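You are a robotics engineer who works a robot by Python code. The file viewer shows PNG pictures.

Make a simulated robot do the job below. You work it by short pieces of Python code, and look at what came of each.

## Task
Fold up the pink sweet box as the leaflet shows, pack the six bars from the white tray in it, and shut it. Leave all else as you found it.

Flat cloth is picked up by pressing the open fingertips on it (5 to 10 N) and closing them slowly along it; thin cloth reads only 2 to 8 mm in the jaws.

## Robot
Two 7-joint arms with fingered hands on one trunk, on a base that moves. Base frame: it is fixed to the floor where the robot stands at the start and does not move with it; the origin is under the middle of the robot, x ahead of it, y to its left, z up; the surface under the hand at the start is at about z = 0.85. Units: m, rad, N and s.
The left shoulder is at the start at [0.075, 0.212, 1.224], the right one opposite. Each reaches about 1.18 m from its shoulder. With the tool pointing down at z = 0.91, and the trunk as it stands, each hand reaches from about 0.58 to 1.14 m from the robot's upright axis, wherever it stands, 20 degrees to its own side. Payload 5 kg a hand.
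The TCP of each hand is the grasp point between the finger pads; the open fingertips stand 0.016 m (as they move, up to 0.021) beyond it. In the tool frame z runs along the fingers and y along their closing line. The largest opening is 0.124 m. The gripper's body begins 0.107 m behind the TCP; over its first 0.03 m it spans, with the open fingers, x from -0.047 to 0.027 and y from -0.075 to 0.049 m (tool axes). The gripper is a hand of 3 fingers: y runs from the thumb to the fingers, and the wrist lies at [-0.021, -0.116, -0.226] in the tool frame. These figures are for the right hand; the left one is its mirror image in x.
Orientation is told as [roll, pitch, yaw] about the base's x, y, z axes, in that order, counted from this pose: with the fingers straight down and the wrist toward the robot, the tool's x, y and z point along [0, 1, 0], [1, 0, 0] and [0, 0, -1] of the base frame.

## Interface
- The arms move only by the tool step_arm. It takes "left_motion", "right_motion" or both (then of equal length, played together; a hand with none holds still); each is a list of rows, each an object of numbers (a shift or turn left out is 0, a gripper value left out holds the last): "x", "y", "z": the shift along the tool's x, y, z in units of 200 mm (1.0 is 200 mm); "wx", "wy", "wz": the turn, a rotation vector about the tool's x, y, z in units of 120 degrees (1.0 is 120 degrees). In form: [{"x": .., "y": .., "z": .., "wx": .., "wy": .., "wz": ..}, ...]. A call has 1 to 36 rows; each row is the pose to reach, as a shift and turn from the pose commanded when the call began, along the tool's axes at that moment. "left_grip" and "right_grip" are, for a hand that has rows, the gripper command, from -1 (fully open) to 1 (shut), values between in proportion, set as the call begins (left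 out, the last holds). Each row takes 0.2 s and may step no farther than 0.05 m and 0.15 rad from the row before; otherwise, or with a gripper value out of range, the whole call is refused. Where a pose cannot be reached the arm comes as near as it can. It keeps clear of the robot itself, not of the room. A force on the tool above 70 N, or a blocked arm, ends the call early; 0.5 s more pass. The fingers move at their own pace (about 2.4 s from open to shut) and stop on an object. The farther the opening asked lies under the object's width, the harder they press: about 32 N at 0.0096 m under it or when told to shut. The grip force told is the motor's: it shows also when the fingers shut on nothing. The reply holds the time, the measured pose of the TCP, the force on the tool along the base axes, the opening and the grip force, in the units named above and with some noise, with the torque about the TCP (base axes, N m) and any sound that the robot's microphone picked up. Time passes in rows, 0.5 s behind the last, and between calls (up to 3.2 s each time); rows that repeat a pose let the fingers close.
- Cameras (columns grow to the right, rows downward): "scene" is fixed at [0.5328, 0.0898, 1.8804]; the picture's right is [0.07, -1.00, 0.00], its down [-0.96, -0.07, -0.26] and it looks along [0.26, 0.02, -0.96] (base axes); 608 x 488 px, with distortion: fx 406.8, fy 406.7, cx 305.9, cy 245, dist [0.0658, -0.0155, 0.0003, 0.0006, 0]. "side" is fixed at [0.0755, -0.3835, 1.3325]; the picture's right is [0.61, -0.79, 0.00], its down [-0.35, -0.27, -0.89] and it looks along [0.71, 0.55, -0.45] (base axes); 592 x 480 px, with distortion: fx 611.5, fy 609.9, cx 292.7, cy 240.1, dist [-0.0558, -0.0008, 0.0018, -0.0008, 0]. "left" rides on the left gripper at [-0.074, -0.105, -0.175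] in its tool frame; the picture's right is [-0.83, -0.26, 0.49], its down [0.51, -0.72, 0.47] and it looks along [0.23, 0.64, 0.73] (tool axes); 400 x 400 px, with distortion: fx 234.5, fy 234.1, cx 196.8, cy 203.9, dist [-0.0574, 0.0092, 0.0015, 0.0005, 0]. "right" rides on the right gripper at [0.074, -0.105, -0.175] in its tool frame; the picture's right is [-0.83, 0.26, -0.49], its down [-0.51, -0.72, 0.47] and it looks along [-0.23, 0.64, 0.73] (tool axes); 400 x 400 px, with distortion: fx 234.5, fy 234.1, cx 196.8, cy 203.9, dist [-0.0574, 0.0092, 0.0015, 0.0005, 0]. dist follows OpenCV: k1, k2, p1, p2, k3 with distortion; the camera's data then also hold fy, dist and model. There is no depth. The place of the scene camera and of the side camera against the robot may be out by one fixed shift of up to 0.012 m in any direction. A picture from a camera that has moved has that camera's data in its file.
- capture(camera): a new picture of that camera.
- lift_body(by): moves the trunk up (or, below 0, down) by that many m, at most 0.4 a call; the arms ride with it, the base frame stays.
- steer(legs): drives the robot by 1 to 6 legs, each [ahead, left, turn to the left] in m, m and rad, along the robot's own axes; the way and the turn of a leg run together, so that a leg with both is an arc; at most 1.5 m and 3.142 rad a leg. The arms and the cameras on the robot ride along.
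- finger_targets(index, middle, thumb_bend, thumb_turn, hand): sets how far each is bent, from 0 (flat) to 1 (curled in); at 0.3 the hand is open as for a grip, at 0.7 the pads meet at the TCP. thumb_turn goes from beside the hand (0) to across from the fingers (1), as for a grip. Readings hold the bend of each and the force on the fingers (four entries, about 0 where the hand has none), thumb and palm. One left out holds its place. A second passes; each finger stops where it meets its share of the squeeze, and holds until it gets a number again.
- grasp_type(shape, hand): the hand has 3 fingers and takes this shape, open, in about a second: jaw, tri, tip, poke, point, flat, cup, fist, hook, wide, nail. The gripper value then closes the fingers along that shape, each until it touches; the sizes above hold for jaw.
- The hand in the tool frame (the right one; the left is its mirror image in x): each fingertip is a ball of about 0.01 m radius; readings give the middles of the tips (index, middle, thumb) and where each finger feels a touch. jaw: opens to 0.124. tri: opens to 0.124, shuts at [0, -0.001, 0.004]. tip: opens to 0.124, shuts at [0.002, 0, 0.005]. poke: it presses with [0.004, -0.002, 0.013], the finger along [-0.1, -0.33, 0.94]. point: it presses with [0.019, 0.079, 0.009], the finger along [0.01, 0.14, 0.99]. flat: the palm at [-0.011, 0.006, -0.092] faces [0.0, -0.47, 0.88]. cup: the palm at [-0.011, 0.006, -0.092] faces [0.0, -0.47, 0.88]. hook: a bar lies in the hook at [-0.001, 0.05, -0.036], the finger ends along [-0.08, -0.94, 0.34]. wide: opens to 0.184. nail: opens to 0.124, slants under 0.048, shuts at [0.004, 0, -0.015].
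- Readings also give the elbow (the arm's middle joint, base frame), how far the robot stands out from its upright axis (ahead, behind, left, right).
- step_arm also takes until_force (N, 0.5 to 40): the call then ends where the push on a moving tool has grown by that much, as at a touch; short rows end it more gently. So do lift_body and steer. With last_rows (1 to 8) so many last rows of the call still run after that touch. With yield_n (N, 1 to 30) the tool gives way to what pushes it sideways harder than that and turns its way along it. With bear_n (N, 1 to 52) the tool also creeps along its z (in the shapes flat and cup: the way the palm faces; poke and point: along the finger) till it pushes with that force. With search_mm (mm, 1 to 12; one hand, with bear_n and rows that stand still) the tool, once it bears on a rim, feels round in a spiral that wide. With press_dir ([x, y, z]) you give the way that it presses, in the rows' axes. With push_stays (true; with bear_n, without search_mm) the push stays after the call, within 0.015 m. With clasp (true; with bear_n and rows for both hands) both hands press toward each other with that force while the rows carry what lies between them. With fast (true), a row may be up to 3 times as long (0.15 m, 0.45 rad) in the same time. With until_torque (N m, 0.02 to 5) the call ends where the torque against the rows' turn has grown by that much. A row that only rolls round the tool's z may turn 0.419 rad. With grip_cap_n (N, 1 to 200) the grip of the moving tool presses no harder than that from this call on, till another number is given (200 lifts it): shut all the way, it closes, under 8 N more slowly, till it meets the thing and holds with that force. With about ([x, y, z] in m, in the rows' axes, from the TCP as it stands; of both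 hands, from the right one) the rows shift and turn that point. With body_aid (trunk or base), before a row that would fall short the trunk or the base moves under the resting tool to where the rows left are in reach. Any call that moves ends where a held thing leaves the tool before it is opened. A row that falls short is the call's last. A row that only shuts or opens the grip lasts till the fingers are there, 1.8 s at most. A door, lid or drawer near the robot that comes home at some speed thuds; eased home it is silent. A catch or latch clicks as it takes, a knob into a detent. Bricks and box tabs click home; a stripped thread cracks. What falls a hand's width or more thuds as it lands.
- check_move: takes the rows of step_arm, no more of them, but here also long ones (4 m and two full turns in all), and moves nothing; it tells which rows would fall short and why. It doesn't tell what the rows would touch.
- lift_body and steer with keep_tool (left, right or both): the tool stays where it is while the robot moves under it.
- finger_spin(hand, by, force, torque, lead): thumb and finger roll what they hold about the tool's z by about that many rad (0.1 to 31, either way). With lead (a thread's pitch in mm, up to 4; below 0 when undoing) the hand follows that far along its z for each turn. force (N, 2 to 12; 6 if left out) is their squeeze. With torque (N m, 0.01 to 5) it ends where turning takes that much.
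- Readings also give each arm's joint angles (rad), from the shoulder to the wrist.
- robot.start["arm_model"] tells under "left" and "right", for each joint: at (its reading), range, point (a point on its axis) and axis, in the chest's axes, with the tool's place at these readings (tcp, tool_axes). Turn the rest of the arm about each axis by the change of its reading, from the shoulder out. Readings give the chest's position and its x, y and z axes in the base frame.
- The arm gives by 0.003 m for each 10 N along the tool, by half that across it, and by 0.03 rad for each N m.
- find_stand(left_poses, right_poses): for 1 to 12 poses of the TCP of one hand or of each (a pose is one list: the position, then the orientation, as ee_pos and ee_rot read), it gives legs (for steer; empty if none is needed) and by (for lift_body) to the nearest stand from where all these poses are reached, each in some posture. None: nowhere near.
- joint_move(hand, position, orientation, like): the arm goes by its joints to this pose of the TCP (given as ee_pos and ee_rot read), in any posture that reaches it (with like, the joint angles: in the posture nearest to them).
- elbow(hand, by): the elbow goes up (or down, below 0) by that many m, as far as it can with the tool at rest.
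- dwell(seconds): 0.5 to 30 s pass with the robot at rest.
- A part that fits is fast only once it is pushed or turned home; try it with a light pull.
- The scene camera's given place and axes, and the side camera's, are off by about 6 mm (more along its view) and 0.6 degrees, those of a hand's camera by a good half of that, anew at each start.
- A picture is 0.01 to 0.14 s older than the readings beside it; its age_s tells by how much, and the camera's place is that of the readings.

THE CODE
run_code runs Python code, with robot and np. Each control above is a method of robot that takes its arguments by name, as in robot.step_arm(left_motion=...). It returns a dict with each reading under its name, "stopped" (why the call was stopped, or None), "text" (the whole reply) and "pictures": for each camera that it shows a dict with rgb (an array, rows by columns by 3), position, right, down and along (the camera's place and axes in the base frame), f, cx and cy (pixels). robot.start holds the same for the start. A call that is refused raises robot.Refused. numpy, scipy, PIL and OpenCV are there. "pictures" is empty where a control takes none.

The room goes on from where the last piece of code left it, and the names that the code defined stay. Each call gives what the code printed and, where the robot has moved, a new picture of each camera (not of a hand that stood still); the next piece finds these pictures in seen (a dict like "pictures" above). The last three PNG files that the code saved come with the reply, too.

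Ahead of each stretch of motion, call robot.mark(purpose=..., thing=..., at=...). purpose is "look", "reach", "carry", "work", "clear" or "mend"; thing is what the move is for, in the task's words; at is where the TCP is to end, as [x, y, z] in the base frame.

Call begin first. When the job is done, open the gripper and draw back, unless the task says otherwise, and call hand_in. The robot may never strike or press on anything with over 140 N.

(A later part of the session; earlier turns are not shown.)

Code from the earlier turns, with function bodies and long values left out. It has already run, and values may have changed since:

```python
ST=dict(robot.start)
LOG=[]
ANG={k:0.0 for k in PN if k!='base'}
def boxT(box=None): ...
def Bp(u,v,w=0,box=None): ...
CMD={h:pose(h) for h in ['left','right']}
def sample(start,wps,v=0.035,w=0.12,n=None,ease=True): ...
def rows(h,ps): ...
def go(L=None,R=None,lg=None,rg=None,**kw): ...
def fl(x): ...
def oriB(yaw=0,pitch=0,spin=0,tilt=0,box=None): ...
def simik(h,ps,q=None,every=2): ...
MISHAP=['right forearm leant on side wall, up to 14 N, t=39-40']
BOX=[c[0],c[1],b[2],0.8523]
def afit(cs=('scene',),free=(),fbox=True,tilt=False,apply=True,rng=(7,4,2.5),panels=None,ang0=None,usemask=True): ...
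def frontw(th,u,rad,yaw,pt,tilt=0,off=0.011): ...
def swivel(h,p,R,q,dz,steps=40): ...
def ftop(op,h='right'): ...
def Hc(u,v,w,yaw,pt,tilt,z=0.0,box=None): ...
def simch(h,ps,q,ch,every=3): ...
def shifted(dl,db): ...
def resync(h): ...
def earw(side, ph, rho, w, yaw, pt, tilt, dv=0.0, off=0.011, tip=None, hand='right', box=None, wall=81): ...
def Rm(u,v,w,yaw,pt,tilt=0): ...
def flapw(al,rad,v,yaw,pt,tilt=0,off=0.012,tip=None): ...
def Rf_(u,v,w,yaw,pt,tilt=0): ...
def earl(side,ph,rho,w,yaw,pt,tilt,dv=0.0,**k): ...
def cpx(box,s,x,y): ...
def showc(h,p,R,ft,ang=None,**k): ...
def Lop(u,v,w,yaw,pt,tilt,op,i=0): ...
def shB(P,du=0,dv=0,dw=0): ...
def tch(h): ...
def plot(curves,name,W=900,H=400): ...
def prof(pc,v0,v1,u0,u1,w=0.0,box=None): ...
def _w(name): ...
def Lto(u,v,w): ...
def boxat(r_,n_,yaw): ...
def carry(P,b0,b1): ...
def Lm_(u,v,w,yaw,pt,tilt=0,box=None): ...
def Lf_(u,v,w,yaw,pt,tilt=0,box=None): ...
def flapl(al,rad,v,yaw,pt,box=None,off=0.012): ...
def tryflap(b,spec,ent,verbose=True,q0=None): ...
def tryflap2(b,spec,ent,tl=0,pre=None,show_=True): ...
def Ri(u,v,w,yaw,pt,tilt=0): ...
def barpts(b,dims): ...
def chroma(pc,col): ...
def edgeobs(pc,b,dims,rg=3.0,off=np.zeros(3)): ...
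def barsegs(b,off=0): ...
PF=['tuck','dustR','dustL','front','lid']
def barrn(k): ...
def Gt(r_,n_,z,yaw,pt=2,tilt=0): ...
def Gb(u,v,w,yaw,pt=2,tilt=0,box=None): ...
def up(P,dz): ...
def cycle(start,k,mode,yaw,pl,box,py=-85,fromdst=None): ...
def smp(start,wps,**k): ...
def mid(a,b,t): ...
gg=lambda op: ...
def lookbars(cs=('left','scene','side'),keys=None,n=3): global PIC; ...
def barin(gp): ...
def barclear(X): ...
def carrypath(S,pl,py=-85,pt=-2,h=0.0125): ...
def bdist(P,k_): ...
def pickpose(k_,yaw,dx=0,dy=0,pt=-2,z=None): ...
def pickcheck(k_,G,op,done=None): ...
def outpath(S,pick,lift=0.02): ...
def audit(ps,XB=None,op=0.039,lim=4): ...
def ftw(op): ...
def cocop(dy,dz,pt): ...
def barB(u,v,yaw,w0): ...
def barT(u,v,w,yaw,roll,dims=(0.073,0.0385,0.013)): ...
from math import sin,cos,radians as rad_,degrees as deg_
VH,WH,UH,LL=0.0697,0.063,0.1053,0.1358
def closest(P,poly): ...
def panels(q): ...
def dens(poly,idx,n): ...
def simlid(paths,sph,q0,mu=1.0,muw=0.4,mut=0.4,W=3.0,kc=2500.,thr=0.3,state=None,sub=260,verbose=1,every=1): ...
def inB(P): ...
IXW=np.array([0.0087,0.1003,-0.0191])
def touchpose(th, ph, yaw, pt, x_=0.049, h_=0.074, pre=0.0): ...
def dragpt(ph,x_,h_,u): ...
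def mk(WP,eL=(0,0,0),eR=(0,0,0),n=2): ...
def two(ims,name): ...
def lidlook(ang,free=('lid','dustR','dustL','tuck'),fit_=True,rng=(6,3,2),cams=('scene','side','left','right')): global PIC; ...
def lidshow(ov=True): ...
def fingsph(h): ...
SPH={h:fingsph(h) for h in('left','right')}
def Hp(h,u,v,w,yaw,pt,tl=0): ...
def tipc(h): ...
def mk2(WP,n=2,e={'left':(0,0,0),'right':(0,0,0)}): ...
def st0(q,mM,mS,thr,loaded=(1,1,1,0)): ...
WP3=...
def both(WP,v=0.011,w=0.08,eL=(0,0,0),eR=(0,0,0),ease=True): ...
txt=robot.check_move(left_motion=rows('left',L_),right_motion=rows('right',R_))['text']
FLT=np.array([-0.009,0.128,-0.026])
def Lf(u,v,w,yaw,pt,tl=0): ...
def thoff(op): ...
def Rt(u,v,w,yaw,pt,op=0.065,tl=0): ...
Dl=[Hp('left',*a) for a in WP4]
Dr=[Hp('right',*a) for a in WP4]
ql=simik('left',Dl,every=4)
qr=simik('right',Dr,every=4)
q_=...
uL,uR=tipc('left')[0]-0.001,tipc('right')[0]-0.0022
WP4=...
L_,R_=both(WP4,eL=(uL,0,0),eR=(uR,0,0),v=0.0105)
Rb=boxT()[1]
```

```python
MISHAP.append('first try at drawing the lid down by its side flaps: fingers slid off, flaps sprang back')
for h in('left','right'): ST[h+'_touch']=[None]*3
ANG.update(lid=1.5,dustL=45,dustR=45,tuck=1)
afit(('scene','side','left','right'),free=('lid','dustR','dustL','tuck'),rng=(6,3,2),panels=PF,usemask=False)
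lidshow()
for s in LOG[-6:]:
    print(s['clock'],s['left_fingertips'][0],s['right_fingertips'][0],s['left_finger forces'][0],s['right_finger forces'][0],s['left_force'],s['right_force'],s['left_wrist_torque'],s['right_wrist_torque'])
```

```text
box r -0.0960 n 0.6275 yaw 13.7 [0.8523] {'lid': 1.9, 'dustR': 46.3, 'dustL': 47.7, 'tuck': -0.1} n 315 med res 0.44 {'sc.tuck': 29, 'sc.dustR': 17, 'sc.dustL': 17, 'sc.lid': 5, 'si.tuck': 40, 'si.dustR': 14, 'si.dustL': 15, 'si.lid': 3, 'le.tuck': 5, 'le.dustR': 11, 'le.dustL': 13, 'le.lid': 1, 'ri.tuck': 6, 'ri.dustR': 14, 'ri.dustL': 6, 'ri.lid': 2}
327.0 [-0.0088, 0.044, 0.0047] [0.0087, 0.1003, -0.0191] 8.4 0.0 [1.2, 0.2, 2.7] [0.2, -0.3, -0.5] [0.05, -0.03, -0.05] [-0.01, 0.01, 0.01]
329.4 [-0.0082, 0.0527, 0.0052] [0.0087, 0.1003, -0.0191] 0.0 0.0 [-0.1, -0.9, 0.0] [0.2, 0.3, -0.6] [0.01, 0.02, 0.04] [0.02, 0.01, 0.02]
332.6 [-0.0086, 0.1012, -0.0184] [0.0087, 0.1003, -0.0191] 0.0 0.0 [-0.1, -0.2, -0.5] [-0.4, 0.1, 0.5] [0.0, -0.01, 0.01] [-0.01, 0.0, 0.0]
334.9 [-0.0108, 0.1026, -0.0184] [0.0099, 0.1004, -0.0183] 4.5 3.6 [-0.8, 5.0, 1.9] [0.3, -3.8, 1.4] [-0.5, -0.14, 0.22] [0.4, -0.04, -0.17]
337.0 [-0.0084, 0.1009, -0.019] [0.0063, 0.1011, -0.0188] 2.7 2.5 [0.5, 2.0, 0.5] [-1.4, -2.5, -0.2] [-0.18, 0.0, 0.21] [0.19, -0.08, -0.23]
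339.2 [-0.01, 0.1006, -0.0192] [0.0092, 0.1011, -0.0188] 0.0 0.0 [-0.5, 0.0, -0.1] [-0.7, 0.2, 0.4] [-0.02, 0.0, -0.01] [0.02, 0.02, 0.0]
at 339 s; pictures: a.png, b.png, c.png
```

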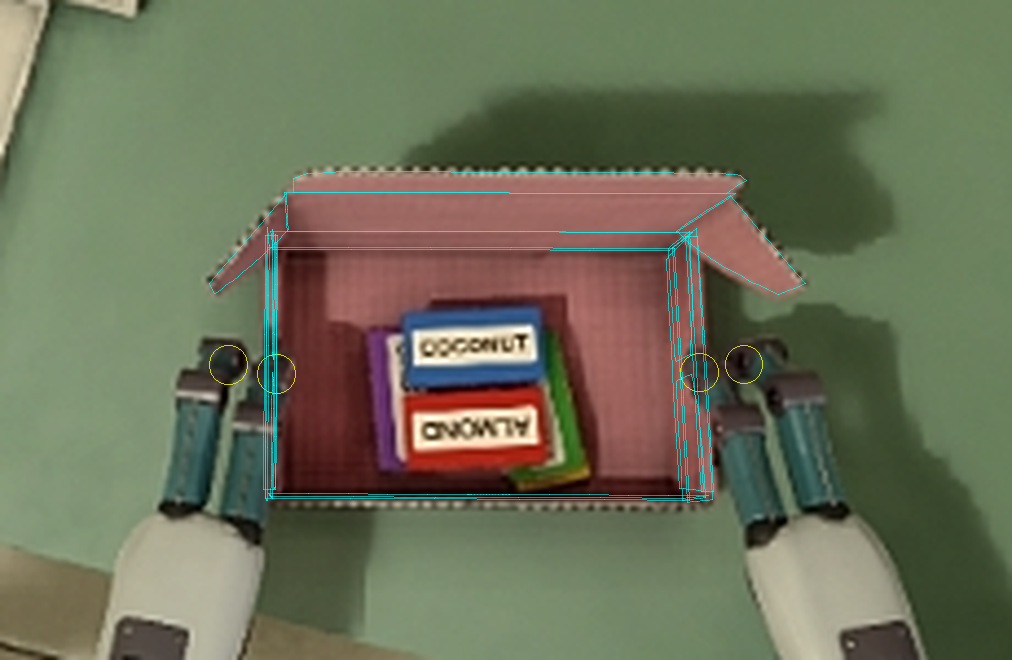

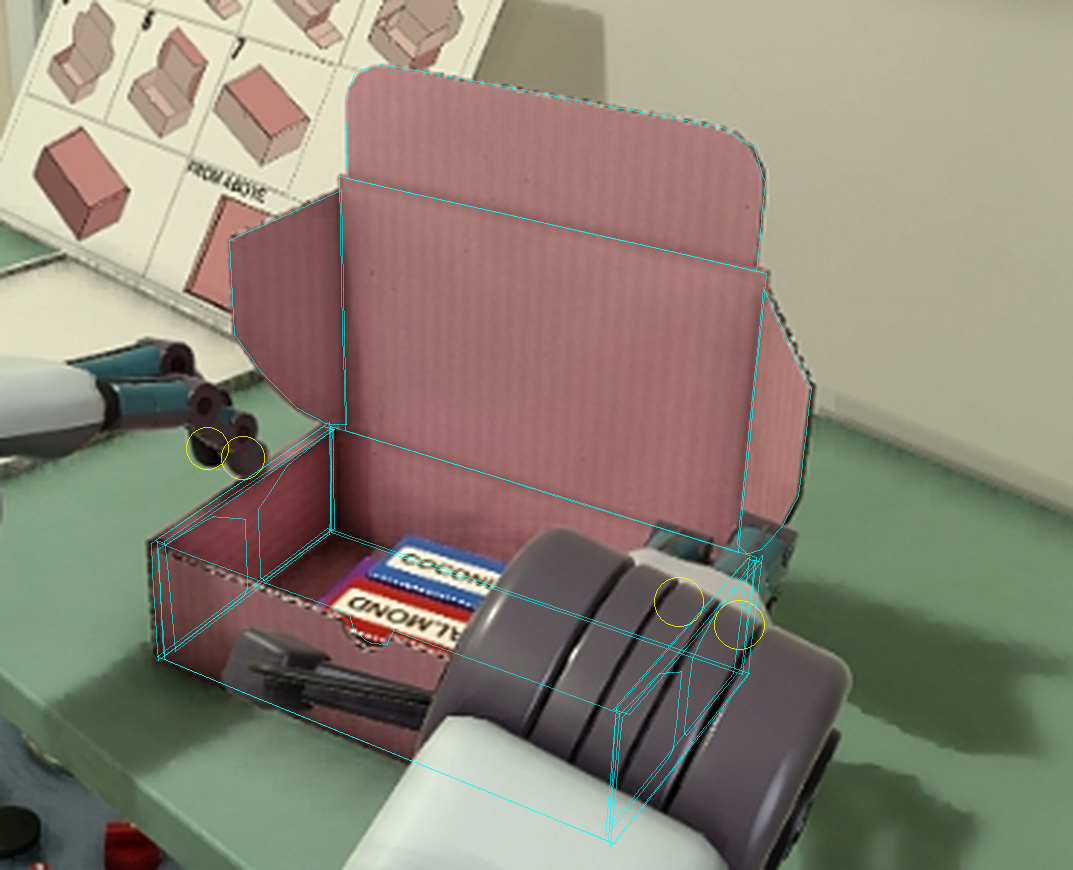

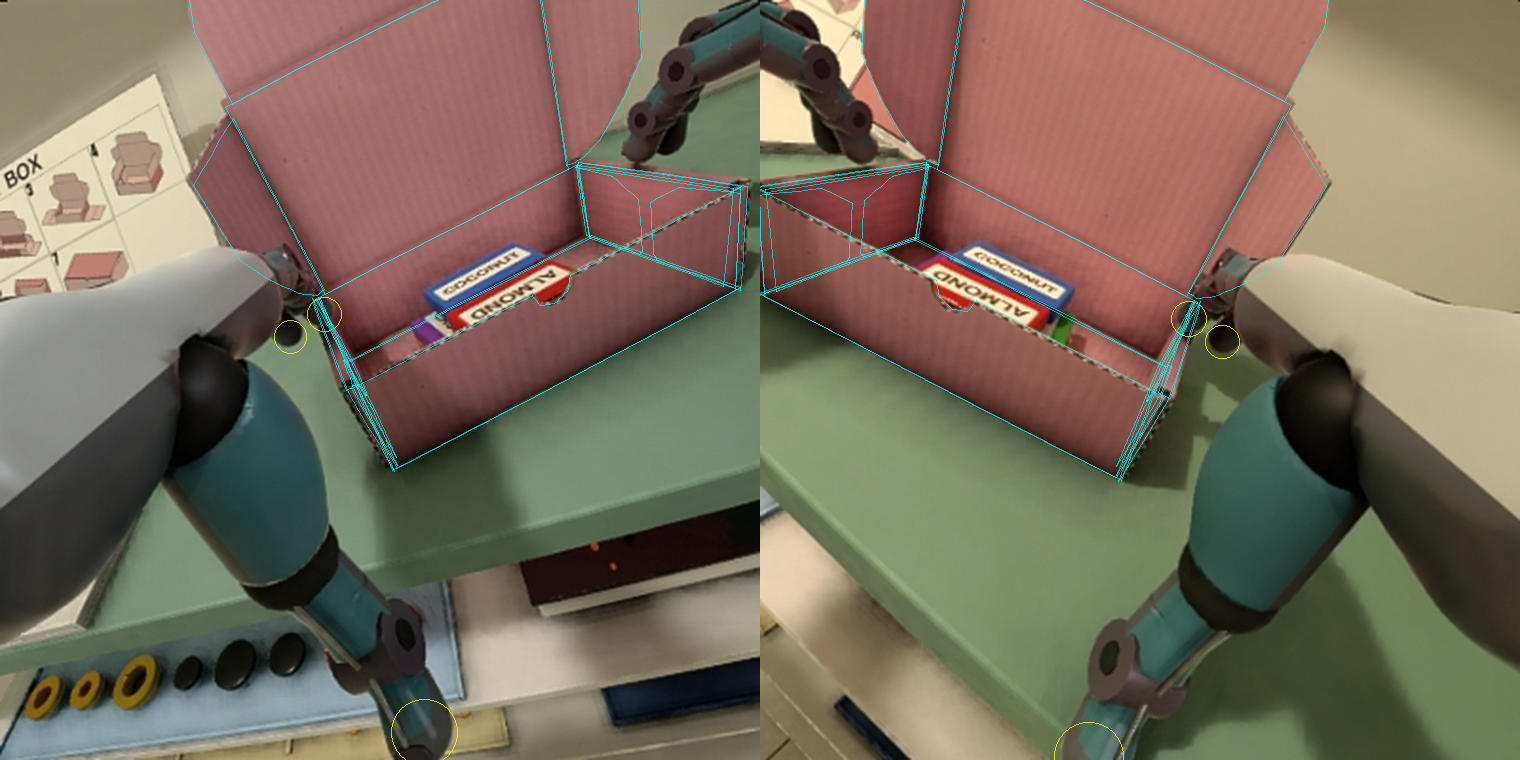

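```python
BOX[:]=boxat(-0.0960,0.6262,13.6);ANG.update(lid=1.5,tuck=0.5,dustL=47.5,dustR=46.5)
def Hr(u,v,w,yaw,pt,tl=0): return Hp('right',u,v,w,yaw,pt,tl)
def Hl(u,v,w,yaw,pt,tl=0): return Hp('left',-u,v,w,yaw,pt,tl)
def tuckpt(ph,th,s,off):
    a,b=rad_(ph),rad_(ph+th);return (VH-LL*sin(a)-s*sin(b)+off*cos(b),WH+LL*cos(a)+s*cos(b)+off*sin(b))
def seq(h,Ps,n=2):
    s=1 if h=='right' else -1;o=IXW*[s,1,1];ps=[inB(Ps[0])]
    for a,b in zip(Ps[:-1],Ps[1:]):
        for t in np.arange(n)/n:
            R=mid(a,b,t);ps.append(inB(((a[0]+a[1]@o)*(1-t)+(b[0]+b[1]@o)*t-R@o,R)))
    return ps+[inB(Ps[-1])]
YR,YL=15,30
Rk=[(0.0,0.092,0.247),(0.0,)+tuckpt(2,2,0.047,0.0165),(0.0,)+tuckpt(2,16,0.046,0.013),(0.0,)+tuckpt(2,32,0.046,0.0105),(0.0,)+tuckpt(2,48,0.047,0.009),(0.0,)+tuckpt(2,62,0.048,0.008),(0.0,)+tuckpt(2,75,0.048,0.008),
    (0.0,)+tuckpt(2,88,0.048,0.008),(0.0,)+tuckpt(2,100,0.048,0.008),(0.0,)+tuckpt(2,110,0.048,0.008),(0.0,0.0,0.21),(0.0,-0.005,0.25)]
Lk=[(0.016,0.0405,0.166),(0.016,0.041,0.166),(0.016,0.0435,0.166),(0.016,0.044,0.166),(0.016,0.044,0.166),(0.016,0.043,0.165),(0.016,0.042,0.161),(0.01,0.025,0.14),(-0.01,-0.01,0.125),(-0.04,-0.04,0.12),(-0.06,-0.04,0.12),(-0.06,-0.04,0.12)]
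print(np.round(Rk,4))
P={'right':seq('right',[Hr(*a,YR,30) for a in Rk]),'left':seq('left',[Hl(*a,YL,30) for a in Lk])}
qn=[0,0,0]+list(np.radians([1.5,47.5,46.5,0.5]))
for mM,mS,thr,mu,W in((5,0.4,0.3,0.35,2.5),(2,1,0.5,0.35,2.2),(6.5,0.1,0.2,0.9,2.2)):
    print(mM,mS,thr,mu,W);s0=st0(qn,mM,mS,thr,(0,0,0,0));q,st=simlid(P,SPH,qn,mu=mu,W=W,thr=thr,kc=1300,mM=mM,mS=mS,every=2,sub=240,state=s0)
```

```text
[[ 0.      0.092   0.247 ]
 [ 0.      0.0781  0.2468]
 [ 0.      0.0631  0.2465]
 [ 0.      0.0479  0.2427]
 [ 0.      0.0347  0.2358]
 [ 0.      0.0253  0.2269]
 [ 0.      0.02    0.2173]
 [ 0.      0.017   0.2067]
 [ 0.      0.0163  0.1966]
 [ 0.      0.0175  0.1882]
 [ 0.      0.      0.21  ]
 [ 0.     -0.005   0.25  ]]
5 0.4 0.3 0.35 2.5
1 box 0.0 0.0 0.0 lid 2 dL 48 dR 46 tk 0 {'r': ([0.0, 0.0, 0.0], None), 'l': ([0.0, 0.0, 0.0], None)}
3 box -0.0 -0.0 -0.0 lid 3 dL 48 dR 46 tk 1 {'r': ([-0.0, -0.5, -0.5], ('tk', 5, [4.0, 58.0])), 'l': ([-0.0, 0.4, 0.0], ('lid', 18, [-5.0, 104.0]))}
5 box -0.0 0.4 -0.0 lid 3 dL 48 dR 46 tk 13 {'r': ([0.0, -1.3, -1.4], ('tk', 4, [3.0, 58.0])), 'l': ([-0.0, 2.5, -0.0], ('lid', 18, [-5.0, 104.0]))}
7 box -0.5 4.5 -0.7 lid 5 dL 48 dR 46 tk 23 {'r': ([0.1, -2.2, -0.4], ('tk', 2, [1.0, 56.0])), 'l': ([-0.2, 3.2, 0.6], ('lid', 18, [-6.0, 104.0]))}
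9 box -1.0 19.9 -2.7 lid 14 dL 48 dR 46 tk 24 {'r': ([0.1, -2.8, -1.0], ('tk', 0, [0.0, 46.0])), 'l': ([-0.2, 3.4, 2.2], ('tk', 20, [-10.0, 0.0]))}
11 box -0.8 24.7 -3.5 lid 17 dL 48 dR 46 tk 33 {'r': ([0.7, -3.3, -2.6], ('tk', 0, [1.0, 44.0])), 'l': ([-0.5, 3.9, 2.9], ('tk', 20, [-11.0, 1.0]))}
13 box -0.5 25.7 -3.8 lid 18 dL 48 dR 46 tk 42 {'r': ([0.9, -2.4, -7.4], ('tk', 0, [1.0, 42.0])), 'l': ([-0.1, 4.7, 2.6], ('tk', 24, [-24.0, 34.0]))}
15 box -0.8 24.7 -3.7 lid 27 dL 48 dR 46 tk 29 {'r': ([-0.0, -0.4, -1.3], ('tk', 0, [1.0, 26.0])), 'l': ([0.0, 0.0, 0.0], ('lid', 20, [-14.0, 120.0]))}
17 box -0.8 24.7 -3.7 lid 31 dL 48 dR 46 tk 25 {'r': ([-0.0, -0.4, -1.4], ('tk', 0, [1.0, 16.0])), 'l': ([0.0, 0.0, 0.0], ('lid', 20, [-14.0, 120.0]))}
19 box -0.8 24.7 -3.7 lid 34 dL 47 dR 46 tk 22 {'r': ([-0.0, -0.5, -1.7], ('tk', 0, [1.0, 8.0])), 'l': ([0.0, 0.0, 0.0], ('lid', 20, [-14.0, 120.0]))}
21 box -0.8 24.7 -3.7 lid 31 dL 48 dR 47 tk 21 {'r': ([-0.0, -0.3, -0.2], ('tk', 0, [2.0, 38.0])), 'l': ([0.0, 0.0, 0.0], ('lid', 20, [-14.0, 120.0]))}
23 box -0.8 24.8 -3.7 lid 22 dL 48 dR 47 tk 18 {'r': ([0.0, 0.0, 0.0], ('tk', 0, [3.0, 58.0])), 'l': ([0.0, 0.0, 0.0], ('lid', 20, [-14.0, 120.0]))}
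2 1 0.5 0.35 2.2
1 box 0.0 0.0 0.0 lid 2 dL 41 dR 40 tk 0 {'r': ([0.0, 0.0, 0.0], None), 'l': ([0.0, 0.0, 0.0], None)}
3 box -0.0 0.0 -0.0 lid 3 dL 37 dR 36 tk 1 {'r': ([-0.0, -0.4, -0.5], ('tk', 5, [4.0, 58.0])), 'l': ([-0.0, 0.5, 0.0], ('lid', 18, [-5.0, 104.0]))}
5 box -0.0 0.5 -0.0 lid 3 dL 36 dR 36 tk 13 {'r': ([-0.0, -1.2, -1.2], ('tk', 4, [3.0, 58.0])), 'l': ([-0.0, 2.4, -0.0], ('lid', 18, [-5.0, 104.0]))}
7 box -0.5 4.3 -0.6 lid 5 dL 36 dR 36 tk 24 {'r': ([0.1, -1.8, -0.3], ('tk', 2, [1.0, 56.0])), 'l': ([-0.2, 2.7, 0.5], ('lid', 18, [-5.0, 104.0]))}
9 box -1.0 17.0 -2.1 lid 12 dL 36 dR 36 tk 28 {'r': ([0.1, -2.3, -0.9], ('tk', 0, [0.0, 45.0])), 'l': ([-0.2, 2.9, 1.7], ('lid', 18, [-6.0, 107.0]))}
11 box -0.7 22.6 -2.6 lid 16 dL 36 dR 36 tk 36 {'r': ([0.5, -2.5, -2.1], ('tk', 0, [1.0, 44.0])), 'l': ([-0.4, 3.2, 2.6], ('tk', 20, [-11.0, 1.0]))}
13 box -0.5 23.3 -2.9 lid 16 dL 36 dR 36 tk 46 {'r': ([0.6, -2.4, -6.5], ('tk', 0, [1.0, 42.0])), 'l': ([-0.1, 4.1, 3.0], ('tk', 24, [-24.0, 34.0]))}
15 box -0.7 22.6 -2.8 lid 25 dL 36 dR 36 tk 35 {'r': ([-0.0, -0.2, -1.1], ('tk', 0, [1.0, 25.0])), 'l': ([0.0, 0.0, 0.0], ('lid', 20, [-14.0, 119.0]))}
17 box -0.7 22.6 -2.8 lid 30 dL 36 dR 36 tk 31 {'r': ([-0.0, -0.2, -1.2], ('tk', 0, [1.0, 15.0])), 'l': ([0.0, 0.0, 0.0], ('lid', 20, [-14.0, 119.0]))}
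19 box -0.7 22.6 -2.8 lid 33 dL 36 dR 36 tk 29 {'r': ([-0.0, -0.2, -1.3], ('tk', 0, [1.0, 6.0])), 'l': ([0.0, 0.0, 0.0], ('lid', 20, [-14.0, 119.0]))}
21 box -0.7 22.6 -2.8 lid 29 dL 36 dR 36 tk 28 {'r': ([-0.0, -0.2, -0.1], ('tk', 0, [2.0, 37.0])), 'l': ([0.0, 0.0, 0.0], ('lid', 20, [-14.0, 119.0]))}
23 box -0.7 22.7 -2.8 lid 23 dL 36 dR 36 tk 27 {'r': ([0.0, 0.0, 0.0], ('tk', 0, [2.0, 37.0])), 'l': ([0.0, 0.0, 0.0], ('lid', 20, [-14.0, 119.0]))}
6.5 0.1 0.2 0.9 2.2
1 box 0.0 0.0 0.0 lid 2 dL 48 dR 46 tk 0 {'r': ([0.0, 0.0, 0.0], None), 'l': ([0.0, 0.0, 0.0], None)}
3 box -0.0 0.0 -0.0 lid 4 dL 48 dR 46 tk 1 {'r': ([-0.0, -0.6, -0.2], ('tk', 5, [4.0, 58.0])), 'l': ([-0.0, 0.6, 0.0], ('lid', 18, [-5.0, 104.0]))}
5 box -0.1 1.0 -0.2 lid 3 dL 48 dR 46 tk 13 {'r': ([-0.0, -1.5, -0.5], ('tk', 4, [3.0, 58.0])), 'l': ([-0.1, 2.5, 0.0], ('lid', 18, [-5.0, 104.0]))}
7 box -1.1 10.2 -1.5 lid 8 dL 48 dR 46 tk 19 {'r': ([0.3, -2.0, 0.5], ('tk', 2, [2.0, 56.0])), 'l': ([-0.3, 2.2, 1.6], ('lid', 18, [-5.0, 105.0]))}
9 box -0.9 19.1 -1.9 lid 14 dL 48 dR 46 tk 24 {'r': ([0.7, -3.9, 0.2], ('tk', 0, [0.0, 46.0])), 'l': ([-0.7, 3.9, 5.1], ('tk', 20, [-10.0, 0.0]))}
11 box -0.6 22.8 -1.8 lid 16 dL 48 dR 46 tk 34 {'r': ([0.8, -4.2, -1.8], ('tk', 0, [0.0, 44.0])), 'l': ([-0.8, 4.3, 6.2], ('tk', 20, [-10.0, 0.0]))}
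13 box -0.6 26.8 -3.4 lid 19 dL 48 dR 46 tk 39 {'r': ([1.5, -4.1, -6.7], ('tk', 0, [1.0, 41.0])), 'l': ([-1.4, 5.8, 4.4], ('tk', 24, [-24.0, 33.0]))}
15 box -0.6 26.3 -3.3 lid 28 dL 48 dR 46 tk 25 {'r': ([0.0, 0.2, -2.3], ('tk', 0, [1.0, 27.0])), 'l': ([0.0, 0.0, 0.0], ('lid', 20, [-14.0, 121.0]))}
17 box -0.6 26.2 -3.3 lid 32 dL 47 dR 46 tk 18 {'r': ([0.0, 0.1, -2.1], ('tk', 0, [1.0, 18.0])), 'l': ([0.0, 0.0, 0.0], ('lid', 20, [-14.0, 121.0]))}
19 box -0.6 26.2 -3.3 lid 34 dL 47 dR 46 tk 15 {'r': ([0.0, 0.4, -2.2], ('tk', 10, [14.0, 58.0])), 'l': ([0.0, 0.0, 0.0], ('lid', 20, [-14.0, 121.0]))}
21 box -0.7 23.9 -3.3 lid 33 dL 47 dR 46 tk 14 {'r': ([-0.0, -0.6, -0.1], ('tk', 0, [2.0, 37.0])), 'l': ([0.0, 0.0, 0.0], ('lid', 20, [-14.0, 121.0]))}
23 box -0.7 24.1 -3.3 lid 23 dL 48 dR 47 tk 11 {'r': ([0.0, 0.0, 0.0], ('tk', 0, [2.0, 58.0])), 'l': ([0.0, 0.0, 0.0], ('lid', 20, [-14.0, 121.0]))}
at 339 s; pictures: none, as the robot has not moved
```

```python
def touchtuck(ph,th,s,yaw,pt,pre=0.0):
    q=[0,0,0,rad_(ph),0,0,rad_(th)];Rb,O,U,H,N,Hg,Pn=panels(q);o,e1,e2,poly=Pn['tk'];R=inB(Hr(0,0,0,yaw,pt))[1];d=0.04
    while d>-0.01:
        tip=np.r_[0,tuckpt(ph,th,s,d)];X=tip+(SPH['right'][:,:3]-IXW)@R.T;D=X-o;c=closest(np.c_[D@e1,D@e2],poly);dist=np.linalg.norm(o+c[:,:1]*e1+c[:,1:]*e2-X,axis=1)-SPH['right'][:,3]-0.00115
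        if dist.min()<-pre: break
        d-=0.0001
    return tuple(np.round(tip,4)),int(dist.argmin())
YR,YL,PR,PLf=15,30,48,50
Rk=[]
for th,s,pre in((0,0.057,-0.004),(0,0.056,0.001),(14,0.052,0.003),(28,0.050,0.003),(42,0.049,0.003),(55,0.049,0.003),(67,0.048,0.003),(78,0.047,0.003),(89,0.045,0.003),(99,0.043,0.003),(109,0.041,0.003)):
    a,j=touchtuck(2,th,s,YR,PR,pre);Rk.append(a);print(th,a,j)
Rk+=[(0.0,0.005,0.215),(0.0,-0.005,0.26)]
Lk=[(0.016,0.0405,0.186),(0.016,0.041,0.186),(0.016,0.043,0.186),(0.016,0.0435,0.186),(0.016,0.0435,0.186),(0.016,0.0435,0.186),(0.016,0.043,0.181),(0.016,0.042,0.172),(0.016,0.041,0.161),(0.012,0.035,0.148),(0.0,0.01,0.135),(-0.03,-0.02,0.13),(-0.06,-0.04,0.13)]
P={'right':seq('right',[Hr(*a,YR,PR) for a in Rk]),'left':seq('left',[Hl(*a,YL,PLf) for a in Lk])}
for mM,mS,thr,mu,W in((5,0.4,0.3,0.35,2.5),(2,1,0.5,0.35,2.2),(6.5,0.1,0.2,0.9,2.2)):
    print(mM,mS,thr,mu,W);s0=st0(qn,mM,mS,thr,(0,0,0,0));q,st=simlid(P,SPH,qn,mu=mu,W=W,thr=thr,kc=1300,mM=mM,mS=mS,every=2,sub=240,state=s0)
```

```text
0 (np.float64(0.0), np.float64(0.095), np.float64(0.2568)) 6
0 (np.float64(0.0), np.float64(0.0792), np.float64(0.2552)) 3
14 (np.float64(0.0), np.float64(0.0629), np.float64(0.2522)) 2
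28 (np.float64(0.0), np.float64(0.0493), np.float64(0.2474)) 2
42 (np.float64(0.0), np.float64(0.037), np.float64(0.2398)) 2
55 (np.float64(0.0), np.float64(0.0279), np.float64(0.2316)) 0
67 (np.float64(0.0), np.float64(0.0228), np.float64(0.2228)) 0
78 (np.float64(0.0), np.float64(0.02), np.float64(0.2142)) 0
89 (np.float64(0.0), np.float64(0.0198), np.float64(0.2054)) 18
99 (np.float64(0.0), np.float64(0.0211), np.float64(0.199)) 18
109 (np.float64(0.0), np.float64(0.0232), np.float64(0.1931)) 18
5 0.4 0.3 0.35 2.5
1 box 0.0 0.0 0.0 lid 2 dL 48 dR 46 tk 0 {'r': ([0.0, 0.0, 0.0], None), 'l': ([0.0, 0.0, 0.0], None)}
3 box -0.0 -0.1 -0.0 lid 2 dL 48 dR 46 tk 1 {'r': ([-0.0, -0.2, -0.6], ('tk', 4, [4.0, 58.0])), 'l': ([0.0, 0.0, 0.0], None)}
5 box -0.0 0.3 -0.0 lid 3 dL 48 dR 46 tk 14 {'r': ([-0.0, -1.4, -1.5], ('tk', 3, [3.0, 58.0])), 'l': ([-0.0, 2.1, 0.0], ('lid', 18, [-5.0, 124.0]))}
7 box -0.0 0.4 -0.0 lid 3 dL 48 dR 46 tk 26 {'r': ([-0.0, -2.4, -1.1], ('tk', 2, [2.0, 58.0])), 'l': ([-0.0, 3.5, 0.1], ('lid', 18, [-5.0, 124.0]))}
9 box -0.1 0.9 -0.2 lid 4 dL 48 dR 46 tk 39 {'r': ([0.0, -3.0, -1.5], ('tk', 2, [2.0, 58.0])), 'l': ([-0.2, 4.5, 0.2], ('tk', 20, [-13.0, 15.0]))}
11 box -1.6 15.5 -3.5 lid 10 dL 48 dR 46 tk 42 {'r': ([0.7, -4.4, -3.1], ('tk', 0, [1.0, 48.0])), 'l': ([-0.7, 4.5, 6.2], ('tk', 20, [-13.0, 19.0]))}
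13 box -1.4 17.8 -4.2 lid 11 dL 48 dR 46 tk 52 {'r': ([1.1, -3.2, -5.2], ('tk', 0, [1.0, 46.0])), 'l': ([-0.4, 4.5, 3.2], ('tk', 20, [-14.0, 18.0]))}
15 box -1.4 18.2 -4.2 lid 13 dL 48 dR 46 tk 59 {'r': ([0.4, 0.1, -5.3], ('tk', 0, [1.0, 41.0])), 'l': ([0.2, 2.4, -0.3], ('lid', 18, [-7.0, 114.0]))}
17 box -1.5 18.4 -4.2 lid 15 dL 48 dR 46 tk 67 {'r': ([0.1, 1.1, -6.3], ('tk', 0, [1.0, 35.0])), 'l': ([0.1, 1.8, -0.1], ('lid', 18, [-6.0, 104.0]))}
19 box -1.6 18.1 -4.2 lid 20 dL 48 dR 46 tk 65 {'r': ([0.1, 1.4, -5.6], ('tk', 0, [1.0, 21.0])), 'l': ([-0.0, 0.7, 0.1], ('lid', 18, [-10.0, 94.0]))}
21 box -1.6 17.4 -4.1 lid 28 dL 48 dR 46 tk 46 {'r': ([0.1, 0.9, -2.7], ('tk', 26, [47.0, 58.0])), 'l': ([0.0, 0.0, 0.0], ('lid', 18, [-10.0, 94.0]))}
23 box -1.6 17.2 -4.2 lid 23 dL 48 dR 46 tk 39 {'r': ([-0.0, -0.1, -0.1], ('tk', 0, [3.0, 38.0])), 'l': ([0.0, 0.0, 0.0], ('lid', 18, [-10.0, 94.0]))}
25 box -1.6 17.2 -4.2 lid 18 dL 48 dR 46 tk 38 {'r': ([0.0, 0.0, 0.0], ('tk', 0, [3.0, 38.0])), 'l': ([0.0, 0.0, 0.0], ('lid', 18, [-10.0, 94.0]))}
2 1 0.5 0.35 2.2
1 box 0.0 0.0 0.0 lid 2 dL 41 dR 40 tk 0 {'r': ([0.0, 0.0, 0.0], None), 'l': ([0.0, 0.0, 0.0], None)}
3 box -0.0 -0.1 -0.0 lid 3 dL 37 dR 36 tk 1 {'r': ([-0.0, -0.2, -0.5], ('tk', 4, [4.0, 58.0])), 'l': ([0.0, 0.0, 0.0], None)}
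5 box -0.0 0.3 -0.0 lid 3 dL 36 dR 36 tk 15 {'r': ([-0.0, -1.2, -1.3], ('tk', 3, [3.0, 58.0])), 'l': ([-0.0, 2.0, -0.0], ('lid', 18, [-5.0, 124.0]))}
7 box -0.0 0.4 -0.0 lid 3 dL 36 dR 36 tk 28 {'r': ([-0.0, -1.9, -0.6], ('tk', 2, [2.0, 58.0])), 'l': ([-0.0, 2.8, 0.0], ('lid', 18, [-5.0, 124.0]))}
9 box -0.1 0.6 -0.1 lid 3 dL 36 dR 36 tk 41 {'r': ([0.0, -2.3, -1.0], ('tk', 2, [2.0, 58.0])), 'l': ([-0.1, 3.4, 0.1], ('lid', 18, [-5.0, 124.0]))}
11 box -1.3 10.6 -2.4 lid 7 dL 36 dR 36 tk 47 {'r': ([0.5, -3.6, -2.7], ('tk', 0, [1.0, 48.0])), 'l': ([-0.5, 3.8, 5.3], ('tk', 20, [-13.0, 19.0]))}
13 box -1.3 12.5 -2.9 lid 8 dL 36 dR 36 tk 57 {'r': ([0.7, -2.7, -4.4], ('tk', 0, [1.0, 47.0])), 'l': ([-0.3, 3.8, 2.8], ('tk', 20, [-13.0, 19.0]))}
15 box -1.3 12.9 -2.9 lid 10 dL 36 dR 36 tk 66 {'r': ([0.3, 0.3, -4.6], ('tk', 0, [1.0, 42.0])), 'l': ([0.1, 1.7, -0.3], ('lid', 18, [-6.0, 112.0]))}
17 box -1.4 13.0 -2.8 lid 11 dL 36 dR 36 tk 74 {'r': ([0.1, 1.4, -5.6], ('tk', 0, [1.0, 37.0])), 'l': ([0.0, 0.8, -0.1], ('lid', 18, [-6.0, 102.0]))}
19 box -1.4 12.9 -2.8 lid 16 dL 36 dR 36 tk 73 {'r': ([0.1, 2.2, -6.4], ('tk', 0, [1.0, 23.0])), 'l': ([0.0, 0.0, 0.0], ('lid', 18, [-10.0, 92.0]))}
21 box -1.4 13.8 -2.6 lid 17 dL 36 dR 36 tk 74 {'r': ([0.2, 4.6, -13.2], ('tk', 18, [24.0, 13.0])), 'l': ([0.0, 0.0, 0.0], ('lid', 18, [-10.0, 92.0]))}
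23 box -1.4 12.0 -2.8 lid 19 dL 36 dR 36 tk 48 {'r': ([-0.0, -0.2, -0.5], ('tk', 0, [2.0, 38.0])), 'l': ([0.0, 0.0, 0.0], ('lid', 18, [-10.0, 92.0]))}
25 box -1.4 12.1 -2.8 lid 15 dL 36 dR 36 tk 37 {'r': ([0.0, 0.0, 0.0], ('tk', 0, [2.0, 42.0])), 'l': ([0.0, 0.0, 0.0], ('lid', 18, [-10.0, 92.0]))}
6.5 0.1 0.2 0.9 2.2
1 box 0.0 0.0 0.0 lid 2 dL 48 dR 46 tk 0 {'r': ([0.0, 0.0, 0.0], None), 'l': ([0.0, 0.0, 0.0], None)}
3 box -0.0 -0.1 -0.0 lid 3 dL 48 dR 46 tk 1 {'r': ([-0.0, -0.2, -0.4], ('tk', 4, [4.0, 58.0])), 'l': ([0.0, 0.0, 0.0], None)}
5 box -0.0 0.3 -0.0 lid 3 dL 48 dR 46 tk 15 {'r': ([-0.0, -1.6, -0.7], ('tk', 3, [3.0, 58.0])), 'l': ([-0.0, 2.3, 0.0], ('lid', 18, [-5.0, 124.0]))}
7 box -0.3 1.8 -0.4 lid 4 dL 48 dR 46 tk 26 {'r': ([0.0, -2.7, 0.2], ('tk', 2, [2.0, 58.0])), 'l': ([-0.2, 3.5, 0.2], ('lid', 18, [-6.0, 124.0]))}
9 box -1.2 16.0 -2.4 lid 10 dL 48 dR 46 tk 30 {'r': ([0.7, -3.8, -0.3], ('tk', 2, [3.0, 58.0])), 'l': ([-0.7, 3.8, 4.6], ('tk', 20, [-13.0, 16.0]))}
11 box -1.4 17.2 -3.3 lid 11 dL 48 dR 46 tk 39 {'r': ([1.4, -6.4, -2.7], ('tk', 0, [1.0, 48.0])), 'l': ([-1.4, 6.4, 8.4], ('tk', 20, [-13.0, 18.0]))}
13 box -0.6 29.3 -3.2 lid 17 dL 48 dR 46 tk 41 {'r': ([1.6, -6.3, -4.0], ('tk', 0, [1.0, 47.0])), 'l': ([-1.6, 6.4, 6.9], ('tk', 20, [-13.0, 18.0]))}
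15 box 0.2 31.7 -3.6 lid 19 dL 48 dR 46 tk 48 {'r': ([1.4, -1.5, -5.7], ('tk', 0, [1.0, 44.0])), 'l': ([-0.1, 3.9, 1.0], ('tk', 20, [-14.0, 15.0]))}
17 box 0.2 32.4 -3.4 lid 21 dL 48 dR 46 tk 52 {'r': ([0.9, 3.5, -7.5], ('tk', 0, [1.0, 36.0])), 'l': ([0.0, 0.2, -0.0], ('lid', 18, [-7.0, 109.0]))}
19 box 0.4 35.0 -3.3 lid 22 dL 48 dR 46 tk 60 {'r': ([0.5, 3.7, -7.2], ('tk', 0, [0.0, 34.0])), 'l': ([0.0, 0.0, 0.0], ('lid', 18, [-7.0, 109.0]))}
21 box 0.6 39.2 -2.4 lid 22 dL 48 dR 46 tk 68 {'r': ([0.1, 3.7, -7.7], ('tk', 18, [24.0, 27.0])), 'l': ([0.0, 0.0, 0.0], ('lid', 18, [-7.0, 109.0]))}
23 box 0.6 37.8 -2.7 lid 25 dL 48 dR 46 tk 42 {'r': ([-0.0, -0.6, -0.4], ('tk', 0, [1.0, 52.0])), 'l': ([0.0, 0.0, 0.0], ('lid', 18, [-7.0, 109.0]))}
25 box 0.6 38.0 -2.7 lid 17 dL 48 dR 46 tk 35 {'r': ([0.0, 0.0, 0.0], ('tk', 0, [1.0, 58.0])), 'l': ([0.0, 0.0, 0.0], ('lid', 18, [-7.0, 109.0]))}
at 339 s; pictures: none, as the robot has not moved
```

```python
MFL=np.array([0.016,0.131,-0.024]);IFL=np.array([-0.0087,0.124,-0.030])
def flatsph(I_,M_):
    S=[]
    for tip,kn in((I_,np.array([-0.0087,0.042,-0.105])),(M_,np.array([0.016,0.044,-0.108]))):
        for t in np.linspace(0,1,12): S.append(np.r_[tip*(1-t)+kn*t,0.0093+0.003*min(1,t*2)])
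    return np.array(S)
def Lm(u,v,w,yaw,pt,tl=0): R=oriB(-yaw,pt,0,-tl);return (Bp(u,v,w)-R@MFL,R)
YR,YL,PR,PLf=28,25,46,43
def tuckway(ph=2):
    Rk=[]
    for th,s,pre in((0,0.057,-0.005),(0,0.056,0.001),(14,0.052,0.003),(28,0.049,0.003),(42,0.048,0.003),(55,0.048,0.003),(67,0.048,0.003),(78,0.048,0.003),(88,0.049,0.003),(97,0.050,0.003),(106,0.051,0.003)):
        Rk.append(touchtuck(ph,th,s,YR,PR,pre)[0])
    return [tuple(float(x) for x in a) for a in Rk]
Rk=tuckway();print(np.round(Rk,4).tolist())
Rk2=Rk+[(0.0,0.005,0.215),(0.0,-0.005,0.26)]
Lk=[(-0.002,0.052,0.185),(-0.002,0.0545,0.185),(-0.002,0.056,0.185),(-0.002,0.056,0.185),(-0.002,0.056,0.185),(-0.002,0.056,0.185),(-0.002,0.056,0.184),(-0.002,0.056,0.181),(-0.002,0.0555,0.176),(-0.002,0.055,0.170),(-0.003,0.053,0.164),(-0.02,0.02,0.16),(-0.04,-0.02,0.16)]
SP2={'right':SPH['right'],'left':flatsph(IFL,MFL)}
def seq2(Ps,n=2):
    ps=[inB(Ps[0])]
    for a,b in zip(Ps[:-1],Ps[1:]):
        for t in np.arange(n)/n: ps.append(inB((a[0]*(1-t)+b[0]*t,mid(a,b,t))))
    return ps+[inB(Ps[-1])]
PRr=[Hr(*a,YR,PR) for a in Rk2];PLl=[Lm(*a,YL,PLf) for a in Lk]
P={'right':seq2(PRr),'left':seq2(PLl)}
for mM,mS,thr,mu,W in((5,0.4,0.3,0.35,2.5),(2,1,0.5,0.35,2.2),(6.5,0.1,0.2,0.9,2.2)):
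    print(mM,mS,thr,mu,W);s0=st0(qn,mM,mS,thr,(0,0,0,0));q,st=simlid(P,SP2,qn,mu=mu,W=W,thr=thr,kc=1300,mM=mM,mS=mS,every=2,sub=240,state=s0)
print('left');simik('left',smp(CMD['left'],[PLl[0],PLl[10]]),every=4)
print('right');simik('right',smp(CMD['right'],[Hr(0.08,0.0,0.24,20,35),PRr[0],PRr[10]]),every=3)
```

```text
[[0.0, 0.0927, 0.2567], [0.0, 0.0778, 0.2552], [0.0, 0.0621, 0.252], [0.0, 0.0491, 0.2462], [0.0, 0.0371, 0.2385], [0.0, 0.0287, 0.2311], [0.0, 0.0228, 0.2228], [0.0, 0.019, 0.2143], [0.0, 0.016, 0.2061], [0.0, 0.0141, 0.2], [0.0, 0.0131, 0.1934]]
5 0.4 0.3 0.35 2.5
1 box 0.0 0.0 0.0 lid 2 dL 48 dR 46 tk 0 {'r': ([0.0, 0.0, 0.0], None), 'l': ([0.0, 0.0, 0.0], None)}
3 box -0.0 -0.1 -0.0 lid 2 dL 48 dR 46 tk 1 {'r': ([-0.0, -0.1, -0.3], ('tk', 3, [5.0, 58.0])), 'l': ([0.0, 0.0, 0.0], None)}
5 box -0.0 0.3 -0.0 lid 2 dL 48 dR 46 tk 14 {'r': ([-0.0, -1.6, -0.8], ('tk', 2, [4.0, 58.0])), 'l': ([-0.0, 2.3, 0.0], ('lid', 12, [-2.0, 122.0]))}
7 box -0.0 0.5 -0.0 lid 3 dL 48 dR 46 tk 27 {'r': ([-0.0, -2.5, -1.5], ('tk', 2, [4.0, 58.0])), 'l': ([-0.0, 3.0, 0.1], ('lid', 12, [-2.0, 123.0]))}
9 box -0.0 0.6 -0.0 lid 3 dL 48 dR 46 tk 39 {'r': ([-0.0, -2.8, -1.9], ('tk', 2, [4.0, 56.0])), 'l': ([-0.0, 4.3, 0.2], ('lid', 12, [-2.0, 123.0]))}
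11 box -0.0 0.7 -0.0 lid 4 dL 48 dR 46 tk 50 {'r': ([0.0, -3.4, -2.8], ('tk', 0, [-0.0, 46.0])), 'l': ([-0.0, 5.1, 0.3], ('lid', 12, [-2.0, 123.0]))}
13 box -0.0 0.8 -0.0 lid 4 dL 48 dR 46 tk 63 {'r': ([0.0, -3.3, -3.6], ('tk', 0, [-0.0, 45.0])), 'l': ([-0.0, 5.3, -0.9], ('lid', 12, [-2.0, 122.0]))}
15 box -0.0 0.9 -0.0 lid 4 dL 48 dR 46 tk 75 {'r': ([-0.0, -2.6, -4.3], ('tk', 0, [-0.0, 45.0])), 'l': ([-0.0, 4.8, -1.3], ('lid', 12, [-2.0, 119.0]))}
17 box 0.0 0.9 -0.0 lid 4 dL 48 dR 46 tk 85 {'r': ([-0.0, -1.8, -4.8], ('tk', 0, [-0.0, 45.0])), 'l': ([0.0, 4.1, -1.1], ('lid', 12, [-2.0, 114.0]))}
19 box -0.0 1.1 -0.1 lid 5 dL 48 dR 46 tk 92 {'r': ([-0.0, -1.6, -6.9], ('tk', 18, [22.0, 34.0])), 'l': ([0.0, 4.4, -1.1], ('lid', 12, [-2.0, 108.0]))}
21 box -0.0 1.1 -0.0 lid 5 dL 48 dR 46 tk 101 {'r': ([0.1, -0.3, -7.4], ('tk', 18, [22.0, 33.0])), 'l': ([-0.2, 3.1, -0.7], ('lid', 12, [-3.0, 102.0]))}
23 box -0.0 -0.0 -0.0 lid 7 dL 48 dR 46 tk 75 {'r': ([-0.0, -0.1, -0.6], ('tk', 0, [-0.0, 51.0])), 'l': ([0.0, 0.0, 0.0], ('lid', 12, [-5.0, 102.0]))}
25 box -0.0 0.0 -0.0 lid 6 dL 48 dR 46 tk 67 {'r': ([0.0, 0.0, 0.0], ('tk', 0, [-0.0, 51.0])), 'l': ([0.0, 0.0, 0.0], ('lid', 12, [-5.0, 102.0]))}
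2 1 0.5 0.35 2.2
1 box 0.0 0.0 0.0 lid 2 dL 41 dR 40 tk 0 {'r': ([0.0, 0.0, 0.0], None), 'l': ([0.0, 0.0, 0.0], None)}
3 box -0.0 -0.1 -0.0 lid 2 dL 37 dR 36 tk 1 {'r': ([-0.0, -0.2, -0.2], ('tk', 2, [4.0, 58.0])), 'l': ([0.0, 0.0, 0.0], None)}
5 box -0.0 0.3 -0.0 lid 2 dL 36 dR 36 tk 15 {'r': ([-0.0, -1.4, -0.7], ('tk', 2, [4.0, 58.0])), 'l': ([-0.0, 2.1, 0.0], ('lid', 12, [-2.0, 122.0]))}
7 box -0.0 0.3 -0.0 lid 3 dL 36 dR 36 tk 28 {'r': ([-0.0, -1.7, -1.0], ('tk', 2, [4.0, 58.0])), 'l': ([-0.0, 2.6, 0.1], ('lid', 12, [-2.0, 123.0]))}
9 box -0.0 0.5 -0.0 lid 3 dL 36 dR 36 tk 41 {'r': ([-0.0, -2.3, -1.1], ('tk', 2, [4.0, 57.0])), 'l': ([-0.0, 3.4, 0.1], ('lid', 12, [-2.0, 123.0]))}
11 box -0.0 0.6 -0.0 lid 3 dL 36 dR 36 tk 52 {'r': ([0.0, -2.9, -2.2], ('tk', 0, [-0.0, 46.0])), 'l': ([-0.0, 4.4, 0.3], ('lid', 12, [-2.0, 123.0]))}
13 box -0.0 0.7 -0.0 lid 4 dL 36 dR 36 tk 64 {'r': ([0.0, -2.8, -3.1], ('tk', 0, [-0.0, 46.0])), 'l': ([-0.0, 4.6, -1.0], ('lid', 12, [-2.0, 122.0]))}
15 box -0.0 0.8 -0.0 lid 4 dL 36 dR 36 tk 75 {'r': ([-0.0, -2.4, -4.0], ('tk', 0, [-0.0, 45.0])), 'l': ([-0.0, 4.5, -1.3], ('lid', 12, [-2.0, 119.0]))}
17 box -0.0 1.0 -0.0 lid 4 dL 36 dR 36 tk 85 {'r': ([-0.0, -1.8, -4.8], ('tk', 0, [-0.0, 45.0])), 'l': ([0.0, 4.2, -1.1], ('lid', 12, [-2.0, 114.0]))}
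19 box -0.0 1.2 -0.1 lid 5 dL 36 dR 36 tk 91 {'r': ([-0.0, -1.5, -7.0], ('tk', 18, [22.0, 34.0])), 'l': ([0.0, 4.5, -1.2], ('lid', 12, [-2.0, 108.0]))}
21 box -0.0 1.2 -0.0 lid 6 dL 36 dR 36 tk 101 {'r': ([0.1, -0.1, -7.8], ('tk', 18, [22.0, 33.0])), 'l': ([-0.2, 3.2, -0.8], ('lid', 12, [-3.0, 102.0]))}
23 box 0.0 0.1 -0.0 lid 9 dL 36 dR 36 tk 70 {'r': ([0.0, 0.2, -1.4], ('tk', 0, [-0.0, 46.0])), 'l': ([0.0, 0.0, 0.0], ('lid', 12, [-5.0, 102.0]))}
25 box -0.0 0.0 -0.0 lid 8 dL 36 dR 36 tk 40 {'r': ([0.0, 0.0, 0.0], ('tk', 0, [0.0, 58.0])), 'l': ([0.0, 0.0, 0.0], ('lid', 12, [-5.0, 102.0]))}
6.5 0.1 0.2 0.9 2.2
1 box 0.0 0.0 0.0 lid 2 dL 48 dR 46 tk 0 {'r': ([0.0, 0.0, 0.0], None), 'l': ([0.0, 0.0, 0.0], None)}
3 box -0.0 -0.1 -0.0 lid 2 dL 48 dR 46 tk 1 {'r': ([-0.0, -0.2, -0.2], ('tk', 2, [4.0, 58.0])), 'l': ([0.0, 0.0, 0.0], None)}
5 box -0.0 0.3 -0.0 lid 2 dL 48 dR 46 tk 15 {'r': ([-0.0, -1.5, -0.8], ('tk', 2, [4.0, 58.0])), 'l': ([-0.0, 2.2, 0.0], ('lid', 12, [-2.0, 122.0]))}
7 box -0.0 0.4 -0.0 lid 3 dL 48 dR 46 tk 27 {'r': ([-0.0, -2.4, -1.5], ('tk', 2, [4.0, 58.0])), 'l': ([-0.0, 3.0, 0.1], ('lid', 12, [-2.0, 123.0]))}
9 box -0.1 1.0 -0.1 lid 4 dL 48 dR 46 tk 39 {'r': ([-0.0, -2.8, -2.1], ('tk', 2, [4.0, 56.0])), 'l': ([-0.1, 4.4, 0.3], ('lid', 12, [-2.0, 123.0]))}
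11 box -0.1 1.6 -0.2 lid 4 dL 48 dR 46 tk 49 {'r': ([0.0, -3.4, -3.4], ('tk', 0, [-0.0, 46.0])), 'l': ([-0.1, 5.4, 0.5], ('lid', 12, [-2.0, 123.0]))}
13 box -0.1 1.6 -0.2 lid 4 dL 48 dR 46 tk 62 {'r': ([0.1, -3.3, -3.9], ('tk', 0, [0.0, 45.0])), 'l': ([-0.1, 5.5, -0.8], ('lid', 12, [-2.0, 122.0]))}
15 box -0.1 1.8 -0.2 lid 4 dL 48 dR 46 tk 73 {'r': ([0.1, -3.1, -4.4], ('tk', 0, [0.0, 44.0])), 'l': ([-0.1, 5.7, -4.4], ('lid', 12, [-2.0, 119.0]))}
17 box -0.0 2.0 -0.2 lid 5 dL 48 dR 46 tk 83 {'r': ([0.0, -2.9, -5.0], ('tk', 0, [0.0, 44.0])), 'l': ([-0.0, 5.9, -4.5], ('lid', 12, [-2.0, 114.0]))}
19 box -0.1 2.2 -0.3 lid 6 dL 48 dR 46 tk 90 {'r': ([0.0, -2.5, -7.2], ('tk', 18, [22.0, 32.0])), 'l': ([-0.0, 6.2, -4.5], ('lid', 12, [-2.0, 108.0]))}
21 box -0.1 2.2 -0.2 lid 7 dL 48 dR 46 tk 100 {'r': ([0.2, -1.1, -7.8], ('tk', 18, [22.0, 31.0])), 'l': ([-0.4, 4.7, -3.3], ('lid', 12, [-3.0, 103.0]))}
23 box -0.0 0.7 -0.2 lid 9 dL 48 dR 46 tk 72 {'r': ([-0.0, -0.2, -0.5], ('tk', 0, [0.0, 47.0])), 'l': ([0.0, 0.0, 0.0], ('lid', 12, [-6.0, 102.0]))}
25 box -0.0 0.8 -0.2 lid 7 dL 48 dR 46 tk 65 {'r': ([0.0, 0.0, 0.0], ('tk', 0, [0.0, 48.0])), 'l': ([0.0, 0.0, 0.0], ('lid', 12, [-6.0, 102.0]))}
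left
0 [ 0.64  0.41 -1.1   2.12 -0.31 -1.48  1.3 ] 0.0 el -0.62 0.19 0.95 {}
4 [ 0.76  0.36 -1.23  1.95 -0.61 -1.2   1.29] 0.0 el -0.59 0.24 0.97 {}
6 [ 0.75  0.37 -1.26  1.9  -0.69 -1.14  1.34] 0.0 el -0.60 0.23 0.97 {}
right
0 [ 0.14  0.65  0.02  2.04  0.93 -0.92 -0.09] 0.0 el 0.26 -0.01 0.97 {}
3 [ 0.17  0.7   0.07  2.11  1.1  -0.81 -0.27] 0.0 el 0.28 0.01 0.99 {}
6 [ 0.33  0.62 -0.08  1.98  1.22 -0.69 -0.49] 0.0 el 0.24 0.07 0.97 {}
9 [ 0.39  0.56 -0.15  1.89  1.36 -0.63 -0.69] 0.0002 el 0.22 0.09 0.96 {}
12 [ 0.19  0.59 -0.09  1.96  1.49 -0.57 -0.86] 0.0 el 0.23 0.01 0.96 {}
at 339 s; pictures: none, as the robot has not moved
```

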